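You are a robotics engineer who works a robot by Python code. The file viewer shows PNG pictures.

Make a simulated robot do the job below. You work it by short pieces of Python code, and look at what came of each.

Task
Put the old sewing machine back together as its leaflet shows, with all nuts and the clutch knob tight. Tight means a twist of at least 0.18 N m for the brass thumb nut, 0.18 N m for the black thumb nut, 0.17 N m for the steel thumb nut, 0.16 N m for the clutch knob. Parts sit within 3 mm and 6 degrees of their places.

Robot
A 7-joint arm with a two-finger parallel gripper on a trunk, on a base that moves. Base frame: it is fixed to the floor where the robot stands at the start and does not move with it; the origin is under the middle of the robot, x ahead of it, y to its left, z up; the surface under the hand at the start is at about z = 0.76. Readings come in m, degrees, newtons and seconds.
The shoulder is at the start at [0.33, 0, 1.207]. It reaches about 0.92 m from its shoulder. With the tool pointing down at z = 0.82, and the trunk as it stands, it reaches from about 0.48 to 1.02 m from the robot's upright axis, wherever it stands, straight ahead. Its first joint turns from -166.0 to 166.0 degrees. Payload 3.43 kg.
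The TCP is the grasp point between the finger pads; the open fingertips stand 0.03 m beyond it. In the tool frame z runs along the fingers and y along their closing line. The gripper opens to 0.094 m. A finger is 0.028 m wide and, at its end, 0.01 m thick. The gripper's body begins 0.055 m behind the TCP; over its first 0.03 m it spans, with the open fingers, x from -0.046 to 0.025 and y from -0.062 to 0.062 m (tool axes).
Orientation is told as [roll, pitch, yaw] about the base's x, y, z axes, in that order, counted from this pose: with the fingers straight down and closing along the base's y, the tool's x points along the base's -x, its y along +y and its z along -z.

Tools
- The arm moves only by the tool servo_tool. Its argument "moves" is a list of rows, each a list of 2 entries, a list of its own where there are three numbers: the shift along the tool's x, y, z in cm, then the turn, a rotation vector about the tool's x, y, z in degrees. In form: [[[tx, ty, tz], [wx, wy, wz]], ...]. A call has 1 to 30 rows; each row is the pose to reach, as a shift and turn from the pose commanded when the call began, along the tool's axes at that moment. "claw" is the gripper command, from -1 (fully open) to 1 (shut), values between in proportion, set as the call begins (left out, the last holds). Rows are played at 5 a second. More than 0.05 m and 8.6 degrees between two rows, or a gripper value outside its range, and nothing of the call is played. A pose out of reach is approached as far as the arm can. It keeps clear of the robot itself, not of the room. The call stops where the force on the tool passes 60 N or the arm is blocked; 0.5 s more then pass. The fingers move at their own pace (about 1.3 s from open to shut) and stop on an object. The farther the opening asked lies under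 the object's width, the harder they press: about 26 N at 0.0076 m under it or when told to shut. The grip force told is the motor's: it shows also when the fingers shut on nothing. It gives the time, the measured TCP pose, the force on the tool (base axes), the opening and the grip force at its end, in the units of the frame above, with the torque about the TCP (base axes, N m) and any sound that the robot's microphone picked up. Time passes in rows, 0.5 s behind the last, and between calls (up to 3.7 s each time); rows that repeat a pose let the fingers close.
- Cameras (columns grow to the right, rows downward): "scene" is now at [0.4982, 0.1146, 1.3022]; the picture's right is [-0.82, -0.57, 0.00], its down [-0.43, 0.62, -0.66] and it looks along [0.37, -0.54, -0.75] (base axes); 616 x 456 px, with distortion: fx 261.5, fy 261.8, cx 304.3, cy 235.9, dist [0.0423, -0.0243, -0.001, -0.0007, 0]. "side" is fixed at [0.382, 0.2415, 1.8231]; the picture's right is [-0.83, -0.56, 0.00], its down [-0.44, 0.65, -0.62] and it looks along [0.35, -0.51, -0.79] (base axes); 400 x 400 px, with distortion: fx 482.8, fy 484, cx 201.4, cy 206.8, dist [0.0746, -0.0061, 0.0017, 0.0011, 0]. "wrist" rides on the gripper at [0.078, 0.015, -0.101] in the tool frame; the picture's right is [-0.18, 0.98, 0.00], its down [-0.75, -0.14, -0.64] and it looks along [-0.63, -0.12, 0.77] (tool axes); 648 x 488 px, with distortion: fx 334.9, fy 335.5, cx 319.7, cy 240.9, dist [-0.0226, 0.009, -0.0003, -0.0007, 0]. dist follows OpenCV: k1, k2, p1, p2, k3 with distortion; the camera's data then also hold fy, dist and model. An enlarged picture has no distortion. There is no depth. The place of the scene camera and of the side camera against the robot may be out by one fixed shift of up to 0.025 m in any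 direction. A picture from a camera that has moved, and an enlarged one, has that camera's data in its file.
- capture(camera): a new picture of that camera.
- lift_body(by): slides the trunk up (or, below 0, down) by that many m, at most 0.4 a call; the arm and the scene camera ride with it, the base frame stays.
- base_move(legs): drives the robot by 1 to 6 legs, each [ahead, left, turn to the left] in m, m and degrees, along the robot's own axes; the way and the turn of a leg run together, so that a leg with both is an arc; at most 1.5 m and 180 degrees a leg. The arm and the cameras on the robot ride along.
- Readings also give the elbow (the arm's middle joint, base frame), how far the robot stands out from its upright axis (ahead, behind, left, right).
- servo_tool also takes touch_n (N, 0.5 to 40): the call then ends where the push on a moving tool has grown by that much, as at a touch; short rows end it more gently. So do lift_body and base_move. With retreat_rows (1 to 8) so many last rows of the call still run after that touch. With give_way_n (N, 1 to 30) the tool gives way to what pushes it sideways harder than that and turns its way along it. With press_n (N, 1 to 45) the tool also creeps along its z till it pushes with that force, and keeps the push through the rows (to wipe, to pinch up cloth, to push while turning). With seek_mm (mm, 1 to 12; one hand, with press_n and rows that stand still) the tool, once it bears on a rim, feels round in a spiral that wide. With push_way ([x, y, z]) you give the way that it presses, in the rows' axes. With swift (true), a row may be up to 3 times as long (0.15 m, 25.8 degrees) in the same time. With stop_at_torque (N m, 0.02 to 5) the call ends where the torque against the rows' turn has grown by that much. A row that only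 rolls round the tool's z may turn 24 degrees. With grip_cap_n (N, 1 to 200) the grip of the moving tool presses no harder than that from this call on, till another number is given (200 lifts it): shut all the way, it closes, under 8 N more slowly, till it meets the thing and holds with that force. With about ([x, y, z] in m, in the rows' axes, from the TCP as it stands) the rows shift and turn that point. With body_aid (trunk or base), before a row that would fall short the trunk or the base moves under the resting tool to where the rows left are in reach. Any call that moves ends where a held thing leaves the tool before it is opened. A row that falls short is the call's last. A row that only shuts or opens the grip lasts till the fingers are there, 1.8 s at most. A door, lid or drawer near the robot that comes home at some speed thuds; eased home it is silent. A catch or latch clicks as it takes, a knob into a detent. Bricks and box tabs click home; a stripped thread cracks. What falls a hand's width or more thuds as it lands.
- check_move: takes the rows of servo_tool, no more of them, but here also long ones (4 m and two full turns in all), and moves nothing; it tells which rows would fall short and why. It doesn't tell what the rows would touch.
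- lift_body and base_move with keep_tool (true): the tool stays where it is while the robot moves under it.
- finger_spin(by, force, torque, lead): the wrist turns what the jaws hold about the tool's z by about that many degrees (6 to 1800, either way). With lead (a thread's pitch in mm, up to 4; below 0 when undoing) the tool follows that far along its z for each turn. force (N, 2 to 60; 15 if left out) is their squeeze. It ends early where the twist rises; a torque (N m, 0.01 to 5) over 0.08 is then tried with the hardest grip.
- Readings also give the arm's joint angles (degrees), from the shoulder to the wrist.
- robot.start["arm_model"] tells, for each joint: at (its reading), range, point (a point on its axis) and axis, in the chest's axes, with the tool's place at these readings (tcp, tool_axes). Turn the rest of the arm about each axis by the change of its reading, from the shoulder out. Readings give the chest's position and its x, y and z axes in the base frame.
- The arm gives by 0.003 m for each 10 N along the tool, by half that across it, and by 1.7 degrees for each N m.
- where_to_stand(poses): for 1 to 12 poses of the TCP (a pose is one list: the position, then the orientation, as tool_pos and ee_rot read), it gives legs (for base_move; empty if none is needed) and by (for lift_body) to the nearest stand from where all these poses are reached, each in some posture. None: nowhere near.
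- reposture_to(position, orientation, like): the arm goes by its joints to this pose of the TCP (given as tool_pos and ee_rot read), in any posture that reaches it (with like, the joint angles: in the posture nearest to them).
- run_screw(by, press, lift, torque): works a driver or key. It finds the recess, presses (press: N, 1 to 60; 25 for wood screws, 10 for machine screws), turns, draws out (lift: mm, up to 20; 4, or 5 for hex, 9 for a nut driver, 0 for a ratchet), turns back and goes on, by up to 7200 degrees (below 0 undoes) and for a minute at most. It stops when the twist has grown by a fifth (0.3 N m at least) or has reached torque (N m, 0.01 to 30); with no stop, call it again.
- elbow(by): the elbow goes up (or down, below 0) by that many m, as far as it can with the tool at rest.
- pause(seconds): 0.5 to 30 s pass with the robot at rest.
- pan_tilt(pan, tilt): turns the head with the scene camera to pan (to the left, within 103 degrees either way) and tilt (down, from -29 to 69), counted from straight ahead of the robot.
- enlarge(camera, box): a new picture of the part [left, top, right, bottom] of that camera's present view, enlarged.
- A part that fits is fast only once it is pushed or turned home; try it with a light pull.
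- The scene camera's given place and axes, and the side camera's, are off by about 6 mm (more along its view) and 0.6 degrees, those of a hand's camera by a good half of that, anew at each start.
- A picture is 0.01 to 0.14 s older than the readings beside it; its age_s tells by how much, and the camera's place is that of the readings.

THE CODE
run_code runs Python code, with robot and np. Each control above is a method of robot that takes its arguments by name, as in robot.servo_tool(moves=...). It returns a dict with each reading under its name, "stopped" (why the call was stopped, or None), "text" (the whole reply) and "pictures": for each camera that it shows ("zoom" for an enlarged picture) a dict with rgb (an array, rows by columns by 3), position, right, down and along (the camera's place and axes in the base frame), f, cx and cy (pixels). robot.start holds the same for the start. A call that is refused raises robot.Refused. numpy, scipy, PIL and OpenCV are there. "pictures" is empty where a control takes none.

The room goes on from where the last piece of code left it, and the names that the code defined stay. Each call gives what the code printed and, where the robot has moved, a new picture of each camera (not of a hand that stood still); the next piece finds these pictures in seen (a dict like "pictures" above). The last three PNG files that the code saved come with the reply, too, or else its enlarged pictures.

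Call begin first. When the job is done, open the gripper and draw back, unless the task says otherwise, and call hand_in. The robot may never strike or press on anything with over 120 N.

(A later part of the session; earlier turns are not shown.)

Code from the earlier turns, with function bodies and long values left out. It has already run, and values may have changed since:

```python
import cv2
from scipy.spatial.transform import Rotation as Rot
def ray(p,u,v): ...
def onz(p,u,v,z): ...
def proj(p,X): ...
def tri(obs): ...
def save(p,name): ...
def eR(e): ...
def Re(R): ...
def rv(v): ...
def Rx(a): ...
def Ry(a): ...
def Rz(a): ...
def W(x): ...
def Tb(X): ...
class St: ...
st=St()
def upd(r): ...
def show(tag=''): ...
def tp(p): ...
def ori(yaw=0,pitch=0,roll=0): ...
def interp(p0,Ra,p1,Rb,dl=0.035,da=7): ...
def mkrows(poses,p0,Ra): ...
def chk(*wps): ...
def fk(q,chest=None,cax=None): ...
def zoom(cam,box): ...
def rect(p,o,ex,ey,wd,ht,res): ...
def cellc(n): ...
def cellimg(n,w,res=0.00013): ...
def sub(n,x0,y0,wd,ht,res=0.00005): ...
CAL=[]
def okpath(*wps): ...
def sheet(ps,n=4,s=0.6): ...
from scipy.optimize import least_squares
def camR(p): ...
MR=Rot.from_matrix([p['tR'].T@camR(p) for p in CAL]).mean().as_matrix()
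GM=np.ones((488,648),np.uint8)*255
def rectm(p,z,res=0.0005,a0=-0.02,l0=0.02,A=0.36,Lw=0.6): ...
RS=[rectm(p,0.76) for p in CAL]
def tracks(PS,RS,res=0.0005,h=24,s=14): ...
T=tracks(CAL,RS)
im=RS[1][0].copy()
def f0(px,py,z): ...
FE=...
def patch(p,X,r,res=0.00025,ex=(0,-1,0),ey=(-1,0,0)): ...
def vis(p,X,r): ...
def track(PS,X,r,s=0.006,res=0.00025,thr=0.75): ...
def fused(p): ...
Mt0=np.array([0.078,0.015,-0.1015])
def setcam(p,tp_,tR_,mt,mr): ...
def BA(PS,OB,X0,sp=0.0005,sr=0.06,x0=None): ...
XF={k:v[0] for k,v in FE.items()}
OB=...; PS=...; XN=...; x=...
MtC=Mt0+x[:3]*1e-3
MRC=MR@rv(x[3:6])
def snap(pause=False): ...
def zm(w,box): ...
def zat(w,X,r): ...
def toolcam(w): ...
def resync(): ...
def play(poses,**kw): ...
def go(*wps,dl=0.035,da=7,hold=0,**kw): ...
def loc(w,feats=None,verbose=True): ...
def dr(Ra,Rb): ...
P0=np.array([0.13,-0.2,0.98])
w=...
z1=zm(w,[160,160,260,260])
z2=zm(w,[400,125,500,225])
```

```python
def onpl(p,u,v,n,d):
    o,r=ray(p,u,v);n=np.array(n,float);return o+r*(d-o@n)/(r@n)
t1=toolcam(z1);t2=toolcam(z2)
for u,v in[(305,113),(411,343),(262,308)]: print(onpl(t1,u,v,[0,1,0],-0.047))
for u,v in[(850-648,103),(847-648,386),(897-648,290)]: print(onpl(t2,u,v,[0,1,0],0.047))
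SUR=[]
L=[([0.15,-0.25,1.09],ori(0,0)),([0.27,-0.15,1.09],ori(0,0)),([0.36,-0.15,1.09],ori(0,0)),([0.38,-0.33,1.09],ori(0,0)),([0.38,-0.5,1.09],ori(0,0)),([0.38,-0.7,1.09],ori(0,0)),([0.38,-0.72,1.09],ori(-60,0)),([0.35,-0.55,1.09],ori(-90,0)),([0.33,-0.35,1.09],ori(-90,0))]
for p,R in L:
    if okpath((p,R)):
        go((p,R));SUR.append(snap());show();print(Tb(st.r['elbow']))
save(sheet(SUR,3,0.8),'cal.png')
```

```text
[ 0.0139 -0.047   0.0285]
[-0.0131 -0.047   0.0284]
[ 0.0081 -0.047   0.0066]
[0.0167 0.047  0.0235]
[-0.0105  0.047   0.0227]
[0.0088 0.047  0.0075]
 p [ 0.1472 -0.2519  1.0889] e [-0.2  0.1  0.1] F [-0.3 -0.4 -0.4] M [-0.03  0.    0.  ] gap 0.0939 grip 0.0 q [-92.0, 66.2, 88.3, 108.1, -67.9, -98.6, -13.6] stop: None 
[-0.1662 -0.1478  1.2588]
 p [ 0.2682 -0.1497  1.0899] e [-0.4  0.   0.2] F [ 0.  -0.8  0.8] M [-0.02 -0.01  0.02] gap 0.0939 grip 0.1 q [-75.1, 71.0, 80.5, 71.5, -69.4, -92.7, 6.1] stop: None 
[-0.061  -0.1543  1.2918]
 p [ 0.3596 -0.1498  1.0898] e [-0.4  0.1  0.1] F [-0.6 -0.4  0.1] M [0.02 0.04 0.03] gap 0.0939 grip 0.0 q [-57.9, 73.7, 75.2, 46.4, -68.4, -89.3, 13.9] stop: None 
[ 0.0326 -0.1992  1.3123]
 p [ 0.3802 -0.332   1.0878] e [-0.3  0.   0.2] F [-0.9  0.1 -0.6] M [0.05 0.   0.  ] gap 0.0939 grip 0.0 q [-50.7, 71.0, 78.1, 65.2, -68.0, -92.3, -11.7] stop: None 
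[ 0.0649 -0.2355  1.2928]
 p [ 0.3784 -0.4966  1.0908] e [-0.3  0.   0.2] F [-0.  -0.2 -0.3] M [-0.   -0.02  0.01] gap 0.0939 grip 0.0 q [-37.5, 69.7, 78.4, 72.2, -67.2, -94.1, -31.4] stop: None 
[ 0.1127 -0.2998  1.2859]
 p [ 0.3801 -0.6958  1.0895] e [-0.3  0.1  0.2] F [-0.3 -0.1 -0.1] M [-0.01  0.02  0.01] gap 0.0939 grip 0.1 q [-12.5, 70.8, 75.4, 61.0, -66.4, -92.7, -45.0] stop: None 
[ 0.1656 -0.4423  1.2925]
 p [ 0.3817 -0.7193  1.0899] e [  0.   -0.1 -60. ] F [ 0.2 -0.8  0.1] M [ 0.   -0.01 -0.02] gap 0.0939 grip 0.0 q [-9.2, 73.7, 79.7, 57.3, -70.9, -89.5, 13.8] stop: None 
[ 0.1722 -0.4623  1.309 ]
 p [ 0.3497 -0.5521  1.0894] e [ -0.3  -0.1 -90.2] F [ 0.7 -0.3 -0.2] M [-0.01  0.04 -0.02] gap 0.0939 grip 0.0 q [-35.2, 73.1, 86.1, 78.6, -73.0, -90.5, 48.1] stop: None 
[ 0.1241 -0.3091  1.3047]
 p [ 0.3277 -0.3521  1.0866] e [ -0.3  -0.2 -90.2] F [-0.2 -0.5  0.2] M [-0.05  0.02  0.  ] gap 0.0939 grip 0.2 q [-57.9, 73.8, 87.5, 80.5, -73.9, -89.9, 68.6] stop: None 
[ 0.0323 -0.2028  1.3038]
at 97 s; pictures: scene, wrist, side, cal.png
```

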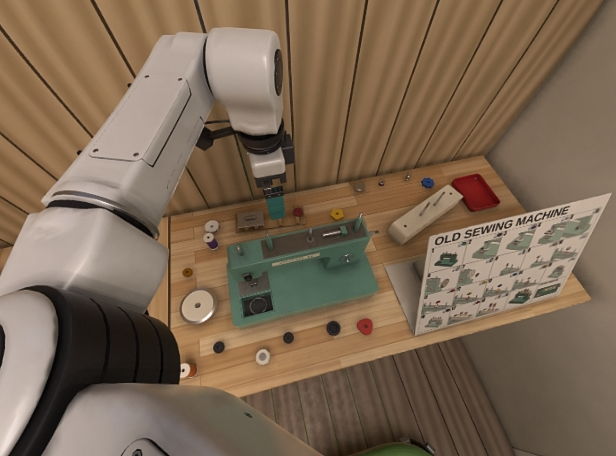

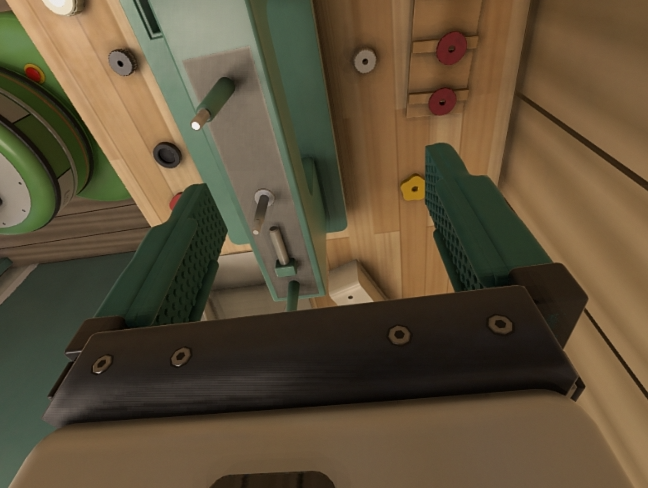

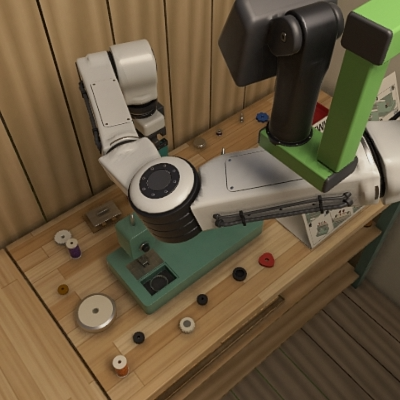

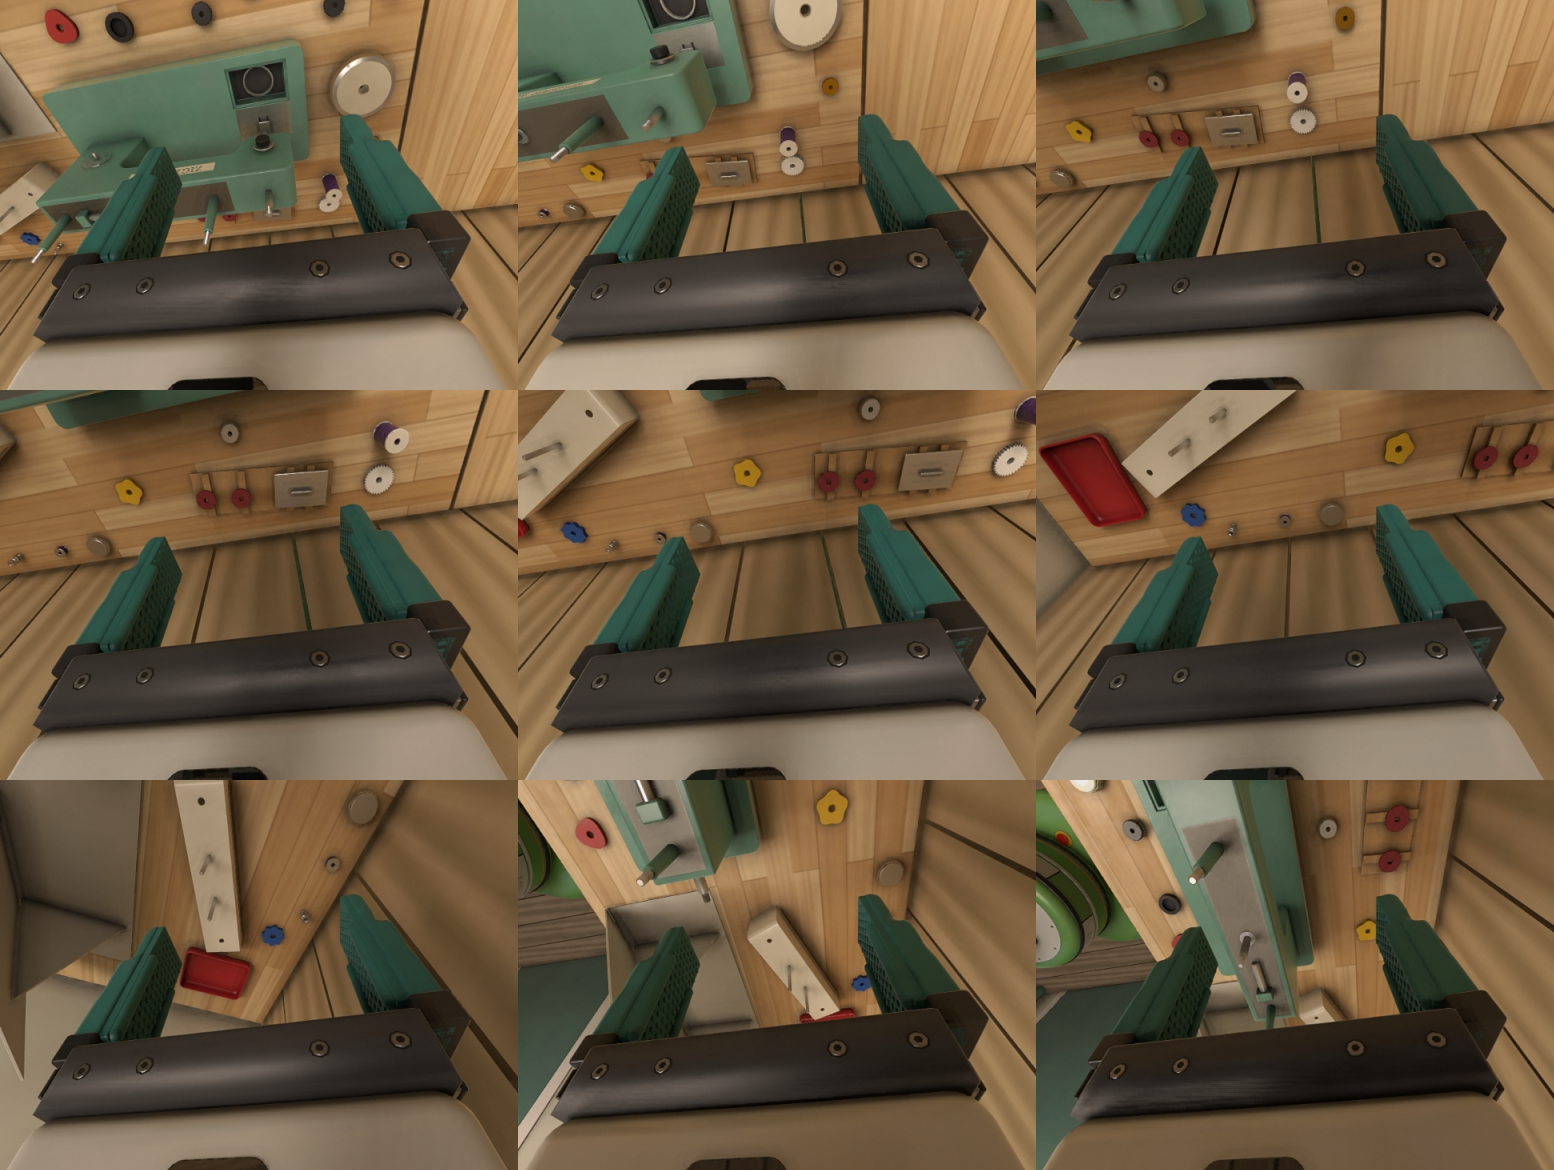

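```python
def mirror(p):
    q=dict(p);M=np.diag([1,-1,1.])
    for k in('position','right','down','along'): q[k]=M@p[k]
    return q
print(tri([(t1,305,113),(mirror(t2),850-648,103)]),tri([(t1,411,343),(mirror(t2),847-648,386)]))
def topmap(p,z,a0,a1,l0,l1,res=0.0005,grid=0.05):
    "top view: up is +a, left is +l"
    im=rect(p,[a1,l1,z],[0,-1,0],[-1,0,0],l1-l0,a1-a0,res).copy()
    if grid:
        for a in np.arange(np.ceil(a0/grid)*grid,a1,grid):
            y=int(round((a1-a)/res));cv2.line(im,(0,y),(12,y),(0,255,255),1);cv2.putText(im,'%.3f'%a,(14,y+4),0,0.4,(0,255,255),1)
        for l in np.arange(np.ceil(l0/grid)*grid,l1,grid):
            xx=int(round((l1-l)/res));cv2.line(im,(xx,0),(xx,12),(0,255,255),1);cv2.putText(im,'%.3f'%l,(xx-20,24),0,0.4,(0,255,255),1)
    return im
save(np.vstack([topmap(SUR[2],0.77,0.28,0.58,-0.6,0.0),topmap(SUR[3],0.77,0.28,0.58,-0.6,0.0)]),'m1.png')
save(np.vstack([topmap(SUR[5],0.77,0.25,0.58,-1.1,-0.5),topmap(SUR[6],0.77,0.15,0.58,-1.1,-0.5)]),'m2.png')
```

```text
(array([ 0.0117, -0.0493,  0.0332]), [0.2, 0.2]) (array([-0.0167, -0.0492,  0.0323]), [0.6, 0.6])
at 97 s; pictures: m1.png, m2.png
```

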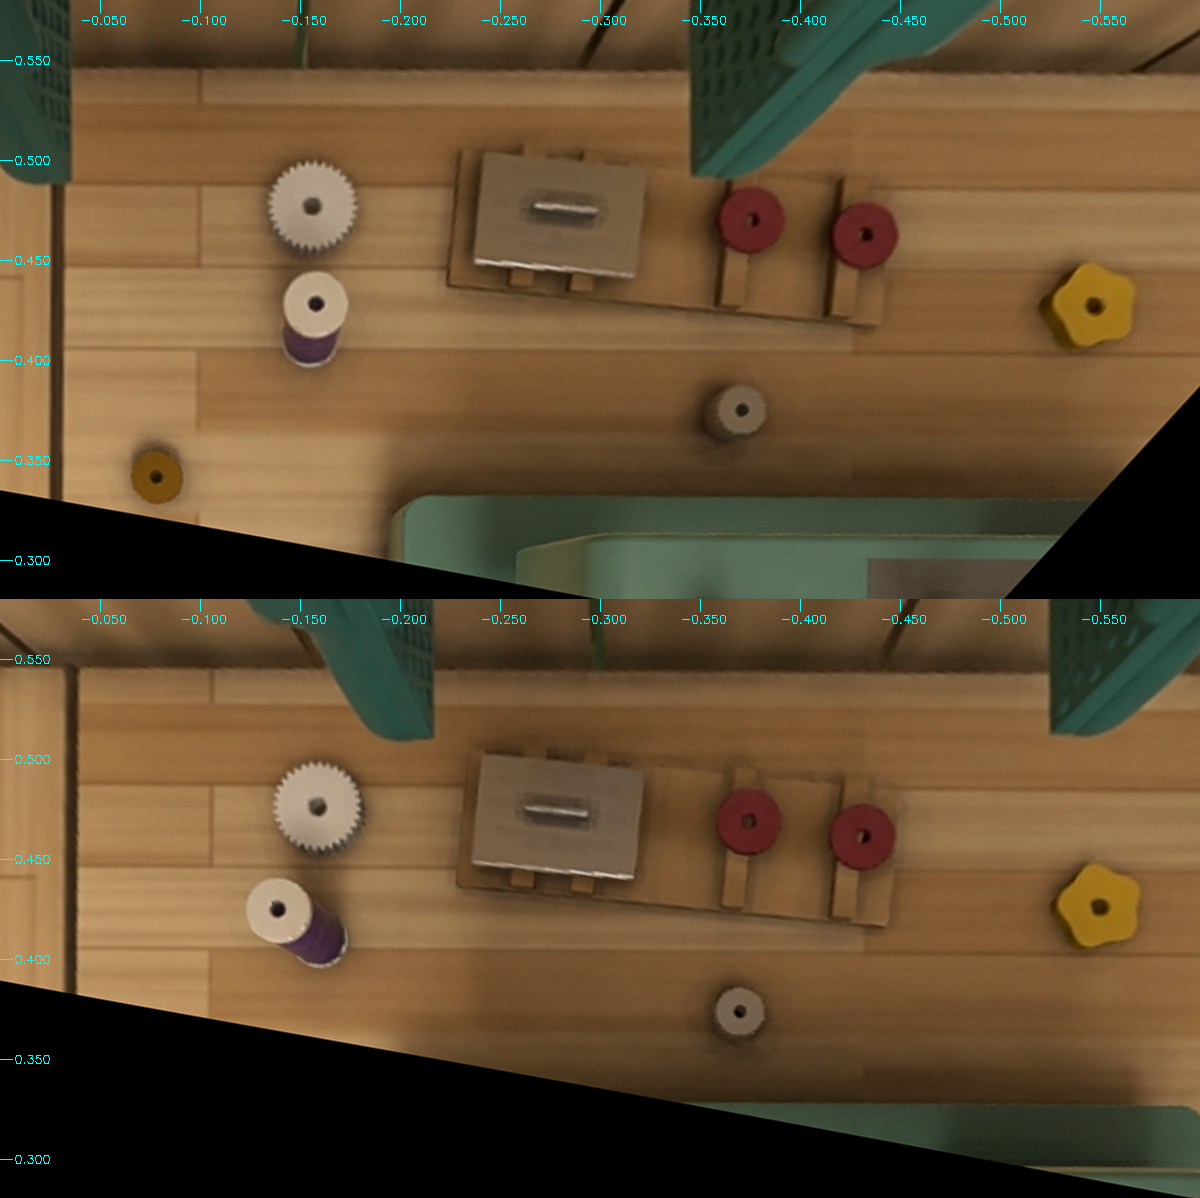

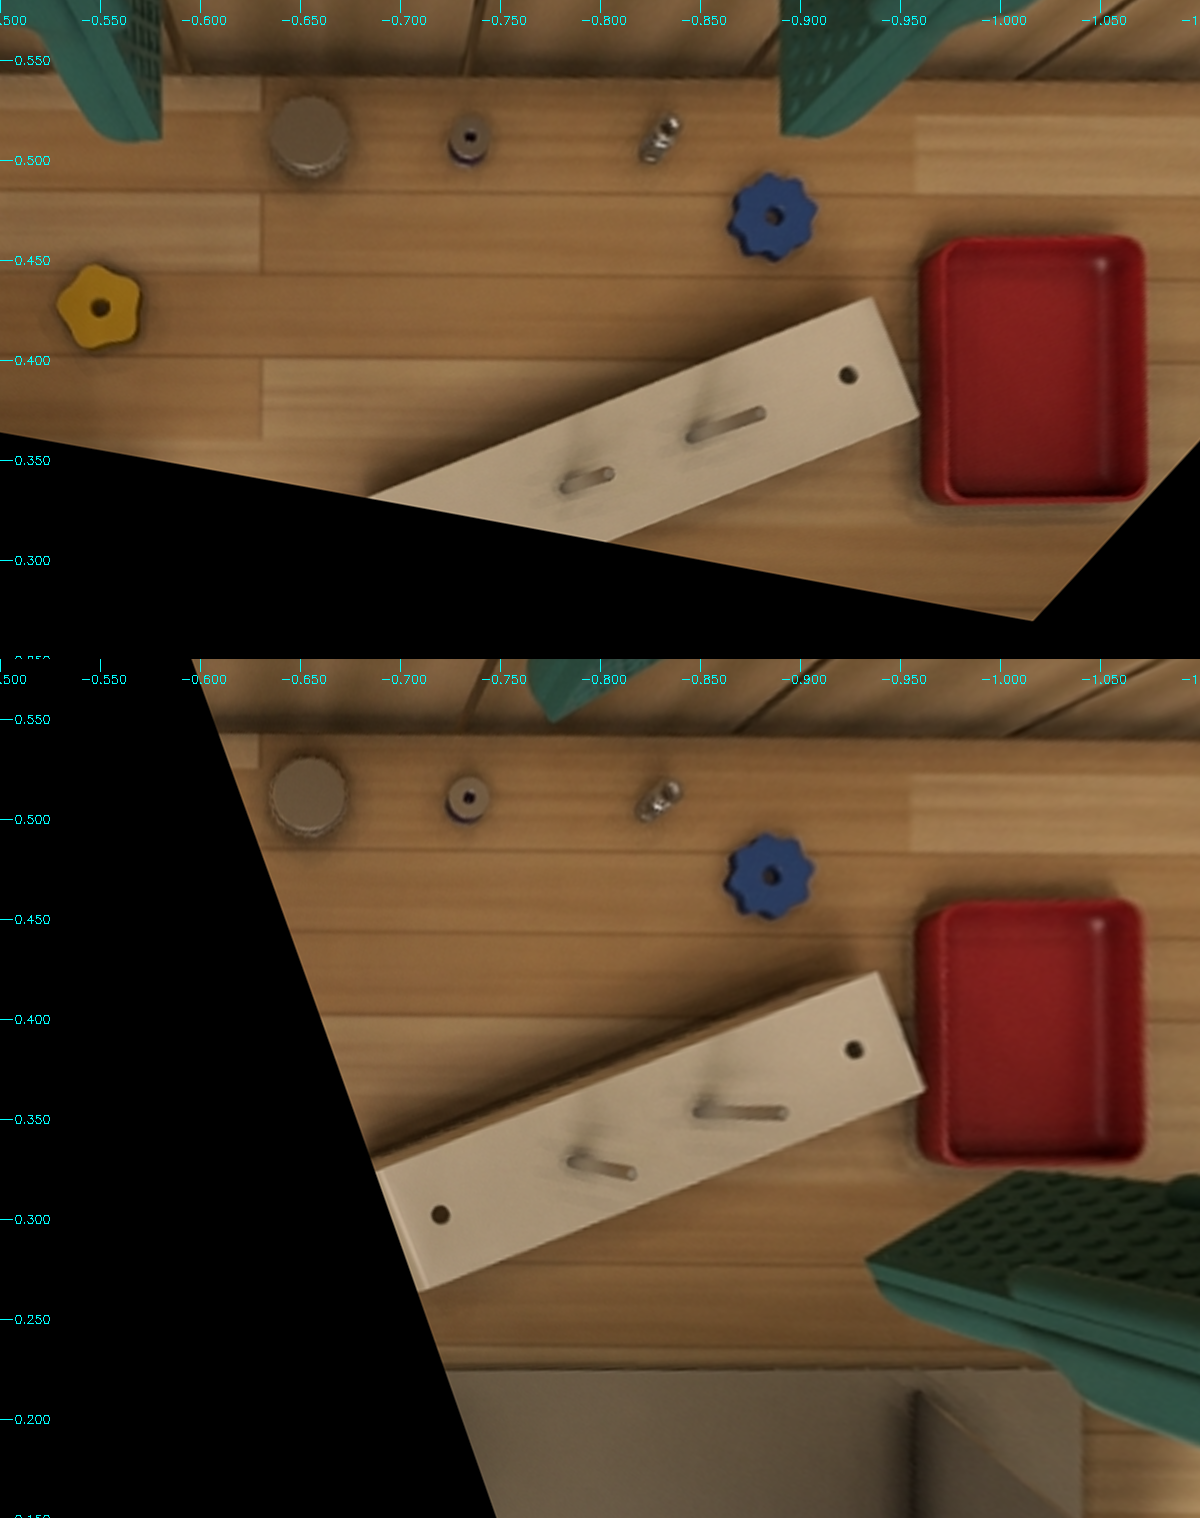

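```python
go(([0.15,-0.25,1.09],ori(0,0)),([0.13,-0.2,0.98],ori(0,-10)))
def base(legs,**kw):
    r=upd(robot.base_move(legs=legs,**kw));resync();print('chest',Tb(r['chest position']),r['robot x, y, heading'],r['stopped']);return r
def lift(by,**kw):
    r=upd(robot.lift_body(by=by,**kw));resync();print('chest',Tb(r['chest position']),r['stopped']);return r
base([[0.1,0,0]],keep_tool=True);show()
for d in [(0,0,0),(0.01,0,0),(0,0.01,0),(0,0,0.01),(0,0,0)]:
    go((P0+d,ori(0,-10)));w=snap();v=loc(w)
    print(d,v['n'],'true-cmd',((v['fp']-st.cp)*1e3).round(2),dr(v['fR'],st.cR).round(2),'fused-true',((w['fp']-v['fp'])*1e3).round(2))
```

```text
chest [-0.0897 -0.4875  1.4076] [0.1382, -0.26, -14.5] None
 p [ 0.1247 -0.1976  0.9821] e [-0.2 10.   0.1] F [ 0.1 -0.2 -0.1] M [0.01 0.03 0.01] gap 0.0939 grip 0.0 q [-109.3, 62.8, 103.6, 104.9, -60.3, -95.1, 0.3] stop: None 
(0, 0, 0) 12 true-cmd [0.75 0.12 0.69] [-0.23 -0.    0.23] fused-true [-0.15 -0.21  0.52]
(0.01, 0, 0) 10 true-cmd [ 1.77 -0.03  1.36] [-0.25 -0.01  0.19] fused-true [-0.15  0.54  0.29]
(0, 0.01, 0) 11 true-cmd [1.24 0.11 1.98] [-0.23 -0.05  0.19] fused-true [ 0.22 -0.52  0.  ]
(0, 0, 0.01) 14 true-cmd [1.27 0.04 2.41] [-0.21 -0.09  0.19] fused-true [-0.41 -0.33 -0.38]
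(0, 0, 0) 12 true-cmd [ 0.23 -0.04  2.1 ] [-0.31 -0.    0.2 ] fused-true [ 0.35  0.28 -0.13]
at 107 s; pictures: scene, wrist, side
```

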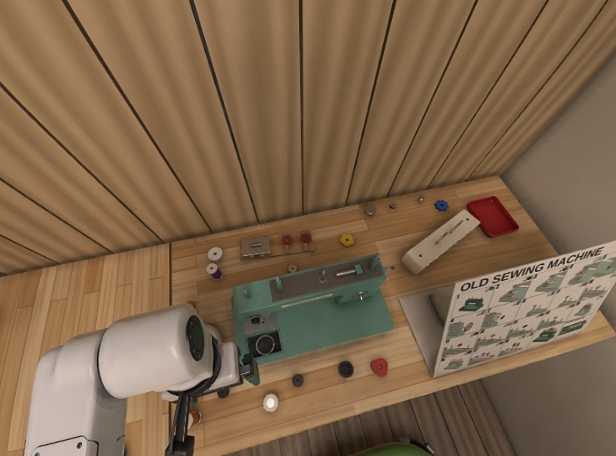

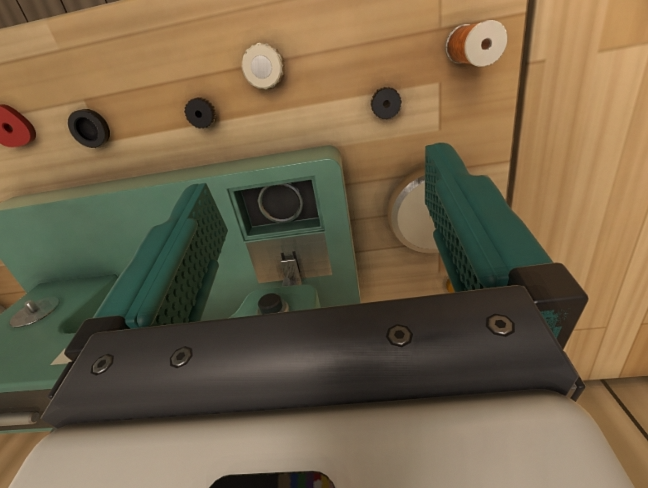

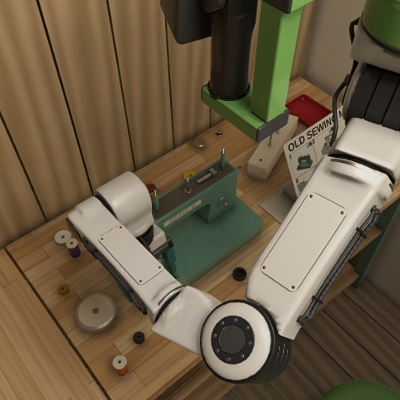

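```python
WV=[];KV=[]
for p,R in [([0.15,-0.26,0.93],ori(0,0)),([0.13,-0.25,0.93],ori(70,0)),([0.13,-0.27,0.93],ori(-70,0))]:
    if okpath((p,R)):
        go((p,R));w=loc(snap());print(w['n']);WV.append(zat(w,[0.195,-0.262,0.80],0.06));KV.append(zat(w,[0.23,-0.26,0.89],0.04))
save(np.vstack([np.hstack([z['rgb'] for z in WV[:2]]),np.hstack([WV[2]['rgb'],KV[1]['rgb']])]),'a.png')
```

```text
7
5
7
at 115 s; pictures: scene, wrist, side, a.png
```

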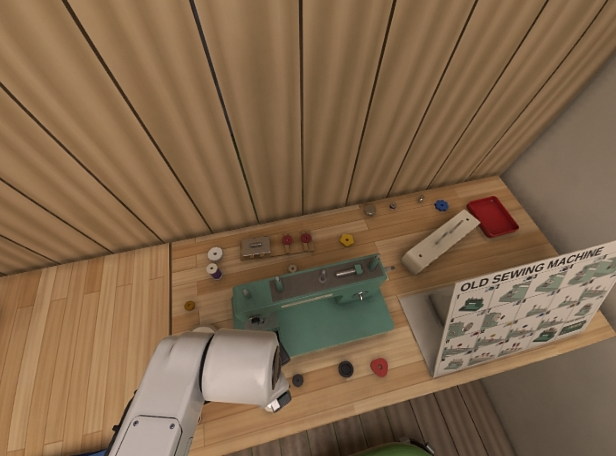

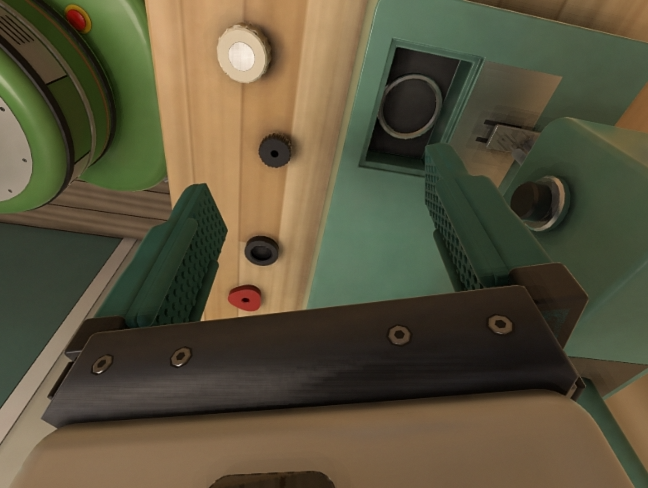

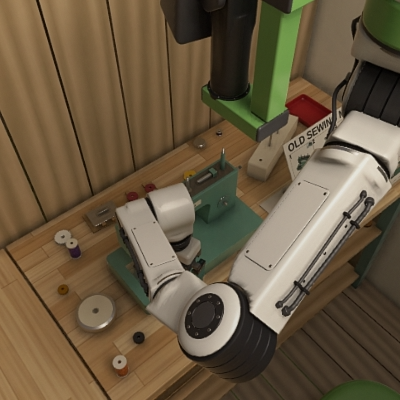

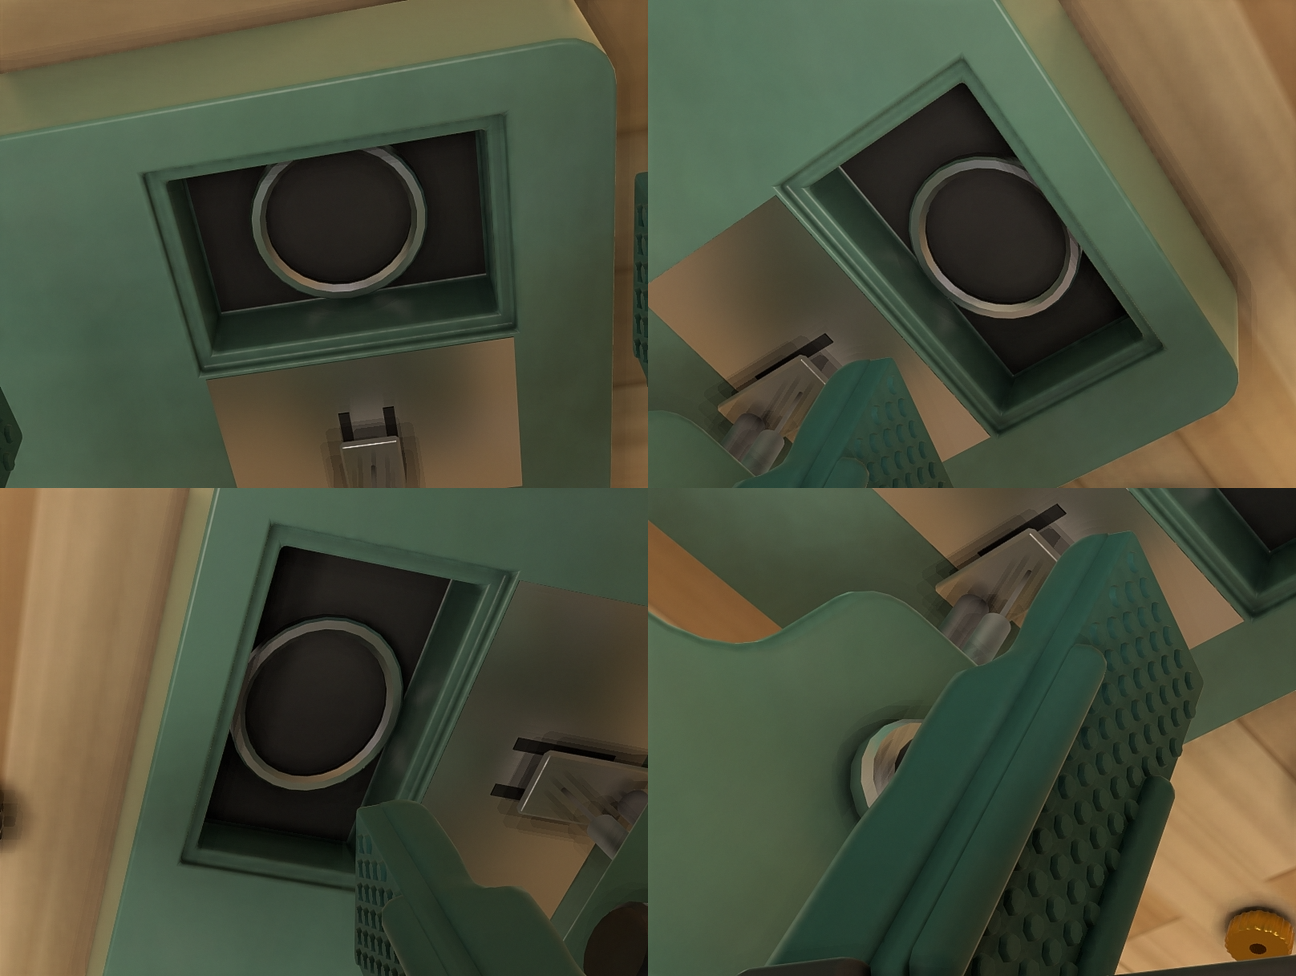

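```python
from scipy.ndimage import map_coordinates, gaussian_filter
A,B,Cc=WV
print('FR',tri([(A,143,173),(B,317,58),(Cc,181,374)]))
print('FL',tri([(A,507,113),(B,515,349),(Cc,271,35)]))
print('BR',tri([(A,201,375),(B,127,188)]))
print('BL',tri([(A,517,331),(B,347,432),(Cc,518,83)]))
print('floorBL',tri([(A,485,274),(B,365,373)]),'floorBR',tri([(A,221,312),(Cc,350,348)]))
print('in FR',tri([(A,168,180),(B,317,81),(Cc,198,357)]),'in FL',tri([(A,485,128),(B,497,341),(Cc,281,58)]))
def basis(n):
    n=np.array(n,float);n/=np.linalg.norm(n);u=np.cross(n,[0,1,0] if abs(n[1])<0.9 else [1,0,0]);u/=np.linalg.norm(u);return u,np.cross(n,u),n
def circ(c,r,n=(0,0,1),N=90):
    u,v,n=basis(n);t=np.linspace(0,2*np.pi,N,endpoint=False);return np.array(c)+r*(np.outer(np.cos(t),u)+np.outer(np.sin(t),v))
def cres(p,pts,c,r,n):
    n=np.array(n,float);n=n/np.linalg.norm(n)
    return np.array([np.linalg.norm(onpl(p,u,v,n,n@c)-c)-r for u,v in pts])
def fitc(obs,c0,r0,n=(0,0,1),fixz=False,fixr=False):
    "obs: (picture, pixel points on the circle)"
    u,v,n=basis(n);c0=np.array(c0,float)
    rays=[ray(p,a,b) for p,pts in obs for a,b in pts];O=np.array([r[0] for r in rays]);D=np.array([r[1] for r in rays])
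    def un(x): return c0+1e-3*(x[0]*u+x[1]*v+(0 if fixz else x[2])*n),r0+(0 if fixr else x[3]*1e-3)
    def f(x):
        c,r=un(x);X=O+D*(((c-O)@n)/(D@n))[:,None];return np.concatenate([(np.linalg.norm(X-c,axis=1)-r)*1e3,x*1e-4])
    s=least_squares(f,np.zeros(4),loss='cauchy',f_scale=0.12);c,r=un(s.x)
    return c,r,float(np.median(abs(s.fun[:-4])))
def draw(p,curves=(),pts=(),scale=1):
    im=np.ascontiguousarray(p['rgb'].astype(np.uint8)).copy()
    if scale!=1: im=cv2.resize(im,None,fx=scale,fy=scale,interpolation=cv2.INTER_CUBIC)
    cols=[(0,255,255),(255,0,255),(255,255,0),(0,255,0),(255,80,0)]
    for i,cv_ in enumerate(curves):
        uv=(proj(p,cv_).reshape(-1,2)+0.5)*scale-0.5
        for a,b in uv:
            if abs(a)<1e4 and abs(b)<1e4: cv2.circle(im,(int(round(a*16)),int(round(b*16))),12,cols[i%5],-1,cv2.LINE_AA,4)
    for X in pts:
        a,b=(proj(p,X)+0.5)*scale-0.5;cv2.drawMarker(im,(int(round(a)),int(round(b))),(0,255,0),cv2.MARKER_CROSS,14,1)
    return im
c,r,e=fitc([(A,[(252,220),(427,210),(345,297),(275,275),(270,165),(405,160),(400,275)]),(B,[(261,215),(330,157),(365,319),(280,270),(420,285),(280,178)]),(Cc,[(330,127),(403,205),(300,303),(245,275),(375,270),(385,150)])],[0.194,-0.261,0.795],0.021)
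print('ring outer',c,r,e)
c2,r2,e=fitc([(A,[(265,220),(413,210),(345,278),(290,258),(400,250)]),(B,[(278,230),(365,304),(310,285),(410,275)]),(Cc,[(300,287),(386,210),(365,255),(255,260)])],[0.194,-0.261,0.79],0.018)
print('ring inner',c2,r2,e)
w=snap();print(tri([(w,527,200),(CAL[12],101,168)]),tri([(w,527,200),(CAL[2],49,258)]))
save(np.hstack([draw(z,[circ(c,r),circ(c2,r2)]) for z in WV[:2]]),'a.png')
```

```text
FR (array([ 0.165 , -0.2988,  0.8099]), [0.1, 0.6, 0.7])
FL (array([ 0.1655, -0.2169,  0.8104]), [0.5, 0.3, 0.3])
BR (array([ 0.2216, -0.2994,  0.8101]), [0.0, 0.0])
BL (array([ 0.2232, -0.2172,  0.8079]), [0.4, 0.5, 0.2])
floorBL (array([ 0.2165, -0.2225,  0.7889]), [0.4, 0.4]) floorBR (array([ 0.2195, -0.2955,  0.7829]), [0.3, 0.3])
in FR (array([ 0.1692, -0.2946,  0.8062]), [0.3, 0.5, 0.6]) in FL (array([ 0.1689, -0.2211,  0.8092]), [0.5, 0.3, 0.4])
ring outer [ 0.1934 -0.258   0.7923] 0.022443029982393246 0.13775419711507114
ring inner [ 0.1941 -0.258   0.7877] 0.018990934978187615 0.08894593330865258
(array([ 0.2298, -0.2588,  0.9013]), [2.1, 2.1]) (array([ 0.2175, -0.2524,  0.9134]), [0.5, 0.5])
at 115 s; pictures: a.png
```

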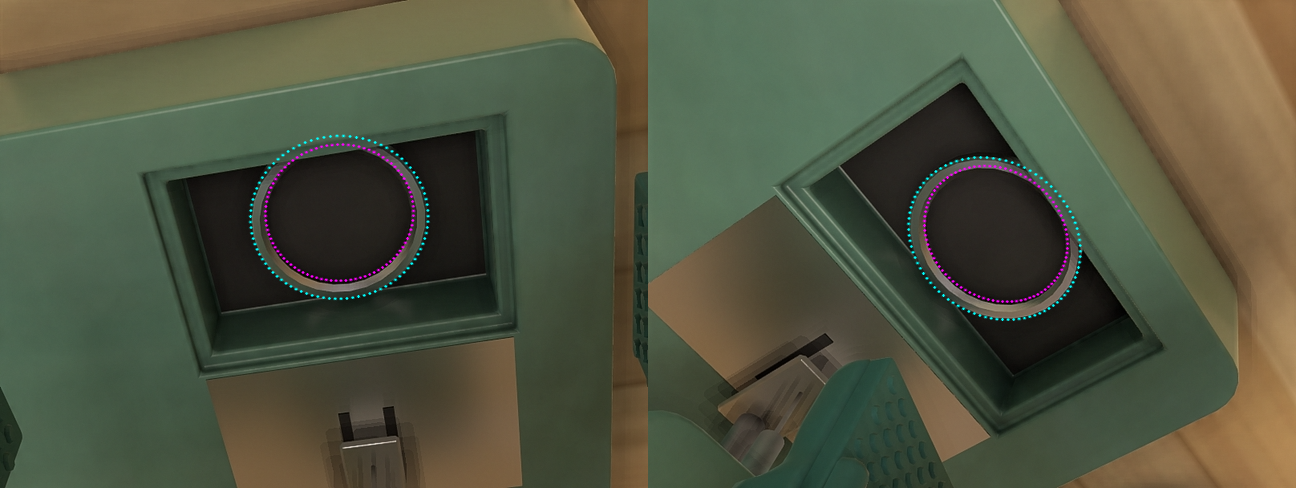

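```python
V=[]
for p,R in [([0.10,-0.40,0.90],ori(-40,0)),([0.09,-0.43,0.87],ori(0,20)),([0.09,-0.42,0.88],ori(50,0))]:
    if okpath((p,R)):
        go((p,R));w=loc(snap());print(w['n']);V.append(zat(w,[0.094,-0.437,0.767],0.025))
go(([0.05,-0.38,0.85],ori(0,0)),claw=1,hold=3);show()
go(([0.05,-0.38,0.80],ori(0,0)),hold=1);show()
w=snap();zc=zm(w,[260,130,380,250])
go(([0.05,-0.38,0.785],ori(0,0)),dl=0.001,touch_n=3);show();print(st.r['text']);w=snap();print(w['fp'])
go((st.cp+[0,0,0.04],ori(0,0)))
save(np.vstack([np.hstack([z['rgb'] for z in V[:2]]),np.hstack([V[2]['rgb'],zc['rgb']])]),'a.png')
```

```text
5
3
2
 p [ 0.052  -0.3789  0.8507] e [ 0.1  0.1 -0.2] F [ 0.1 -0.4  0.4] M [0.04 0.01 0.  ] gap 0.0001 grip 20.8 q [-118.9, 56.3, 138.8, 118.5, -34.8, -73.6, -23.1] stop: None 
 p [ 0.0534 -0.3796  0.7987] e [ 0.2  0.2 -0.1] F [-0.   0.5  0.6] M [ 0.   -0.01 -0.02] gap 0.0001 grip 20.3 q [-117.7, 52.6, 141.3, 109.2, -32.5, -67.5, -21.8] stop: None 
STOPPED stopped in row 13: the force on the tool changed by as much as was asked; the commanded pose now lies on the row's line, as far along as the tool got
 p [ 0.0501 -0.3814  0.7903] e [ 0.2  0.2 -0.1] F [ 0.1 -0.1  1.4] M [ 0.   -0.01 -0.01] gap 0.0001 grip 20.7 q [-118.5, 51.8, 141.8, 107.7, -32.0, -66.5, -20.8] stop: stopped in row 13: the force on the tool changed by as much as was asked; the commanded pose now lies on the row's line, as far along as the tool got 
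time_s: 127.3
tool_pos: [0.616, -0.2753, 0.7903]
ee_rot: [0.2, 0.2, -15.2]
contact_force: [0.1, -0.1, 1.4]
moment: [0.0, -0.01, -0.01]
finger_gap: 0.0001
grip_force: 20.7
joint angles: [-118.5, 51.8, 141.8, 107.7, -32.0, -66.5, -20.8]
elbow: [0.4098, -0.0673, 1.1591]
joints allow a turn about the tool's z of: [210.0, -110.0]
trunk travel left (down, up): [-0.604, 0.006]
robot x, y, heading: [0.138, -0.26, -14.5]
stands out: [0.547, 0.45, 0.348, 0.347]
chest position: [0.4537, -0.3411, 1.4086]
chest axes: [[0.9681, -0.2504, -0.0001], [0.2504, 0.9681, -0.0001], [0.0001, 0.0001, 1.0]]
head pan, tilt: [-15.0, 62.1]
stopped in row 13: the force on the tool changed by as much as was asked; the commanded pose now lies on the row's line, as far along as the tool got
[ 0.051  -0.3804  0.7907]
at 128 s; pictures: scene, wrist, side, a.png
```

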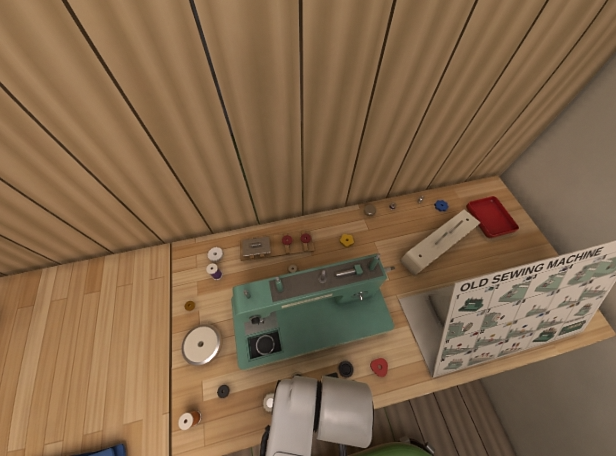

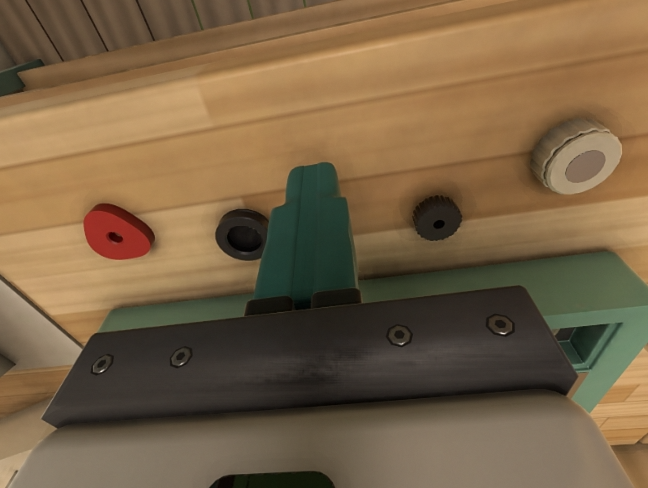

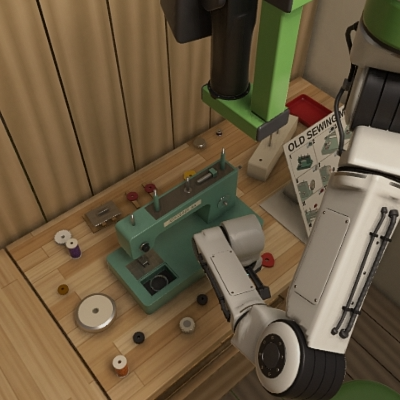

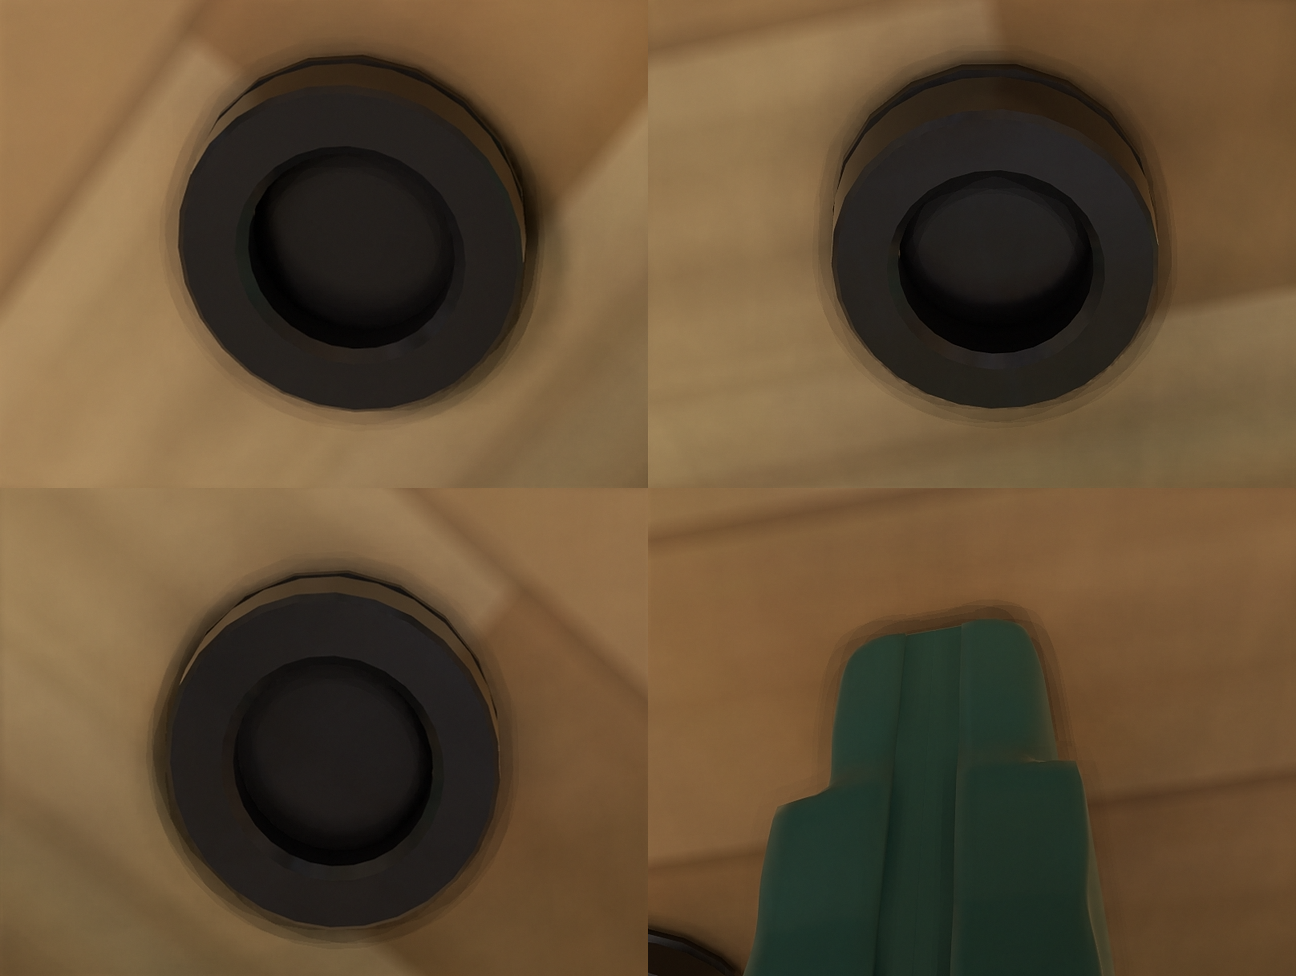

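```python
def edges(p,c,r,n=(0,0,1),s=0.001,N=72,sign=0,sig=1.2,arc=None,mask=None):
    "edge points near a circle; sign>0: brighter outside"
    u,v,n=basis(n);t=np.linspace(0,2*np.pi,N,endpoint=False);D=np.outer(np.cos(t),u)+np.outer(np.sin(t),v)
    if arc is not None: D=D[D@np.array(arc[0],float)>arc[1]]
    K=41;rs=r+np.linspace(-s,s,K)
    X=np.array(c)+D[:,None,:]*rs[None,:,None];uv=proj(p,X.reshape(-1,3)).reshape(len(D),K,2)
    im=np.log(gaussian_filter(p['rgb'].astype(float),(sig,sig,0))+12)
    I=np.stack([map_coordinates(im[...,k],[uv[...,1],uv[...,0]],order=1,mode='nearest') for k in range(3)],-1)
    G=np.gradient(I,axis=1);g=np.linalg.norm(G,axis=-1)
    if sign: g=g*(np.sign(G.sum(-1))==sign)
    out=[];H,Wd=im.shape[:2]
    for i in range(len(D)):
        k=int(np.argmax(g[i]))
        if k<2 or k>K-3: continue
        q=uv[i,k]
        if not(2<q[0]<Wd-3 and 2<q[1]<H-3): continue
        if mask is not None and not mask(q): continue
        out.append((g[i,k],q))
    if not out: return []
    m=np.percentile([o[0] for o in out],70)
    return [tuple(q) for gg,q in out if gg>0.2*m]
def autoc(ps,c,r,n=(0,0,1),ss=(0.0012,0.0006,0.0004),fixz=False,fixr=False,**kw):
    for s in ss:
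        ob=[(p,edges(p,c,r,n,s,**kw)) for p in ps];c,r,e=fitc(ob,c,r,n,fixz,fixr)
    return c,r,round(e,3),[len(o[1]) for o in ob]
A,B,Cc=V
c,r,e=fitc([(A,[(180,235),(355,408),(523,270),(330,86),(225,350),(480,365),(450,130)]),(B,[(185,255),(345,407),(509,260),(345,111),(230,360),(465,360)]),(Cc,[(170,262),(335,438),(499,270),(330,106),(215,385),(455,385)])],[0.094,-0.437,0.772],0.018)
print(c,r,e);c,r,e,n=autoc(V,c,r);print(c,r,e,n)
c2,r2,e=fitc([(A,[(249,240),(355,348),(453,255),(340,146)]),(B,[(250,260),(345,353),(443,260),(345,171)]),(Cc,[(235,272),(335,377),(433,272),(330,168)])],[0.094,-0.437,0.772],0.011);print(c2,r2,e)
cb=np.array([c[0],c[1],0.7605])
save(np.hstack([draw(z,[circ(c,r),circ(c2,r2),circ(cb,r-0.001),circ(cb+[0,0,0.003],r2)]) for z in V[:2]]),'a.png')
t=toolcam(zc)
print(onpl(t,932-648,628-488,[0,1,0],0),onpl(t,932-648,628-488,[1,0,0],0.014),onpl(t,1078-648,763-488,[1,0,0],0.014),onpl(t,1052-648,755-488,[1,0,0],0.014),onpl(t,778-648,808-488,[1,0,0],0.014),onpl(t,833-648,788-488,[1,0,0],0.014))
```

```text
[ 0.0958 -0.4347  0.7701] 0.01763702162926287 0.12202991254760612
[ 0.0958 -0.4347  0.7697] 0.01787639849323051 0.12 [61, 70, 65]
[ 0.0957 -0.4348  0.7691] 0.011053347578019368 0.08687986636554418
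[0.0132 0.     0.0309] [0.014  0.0002 0.0293] [ 0.014   0.0141 -0.0004] [0.014  0.0119 0.0015] [ 0.014  -0.013  -0.0003] [ 0.014  -0.008   0.0016]
at 128 s; pictures: a.png
```

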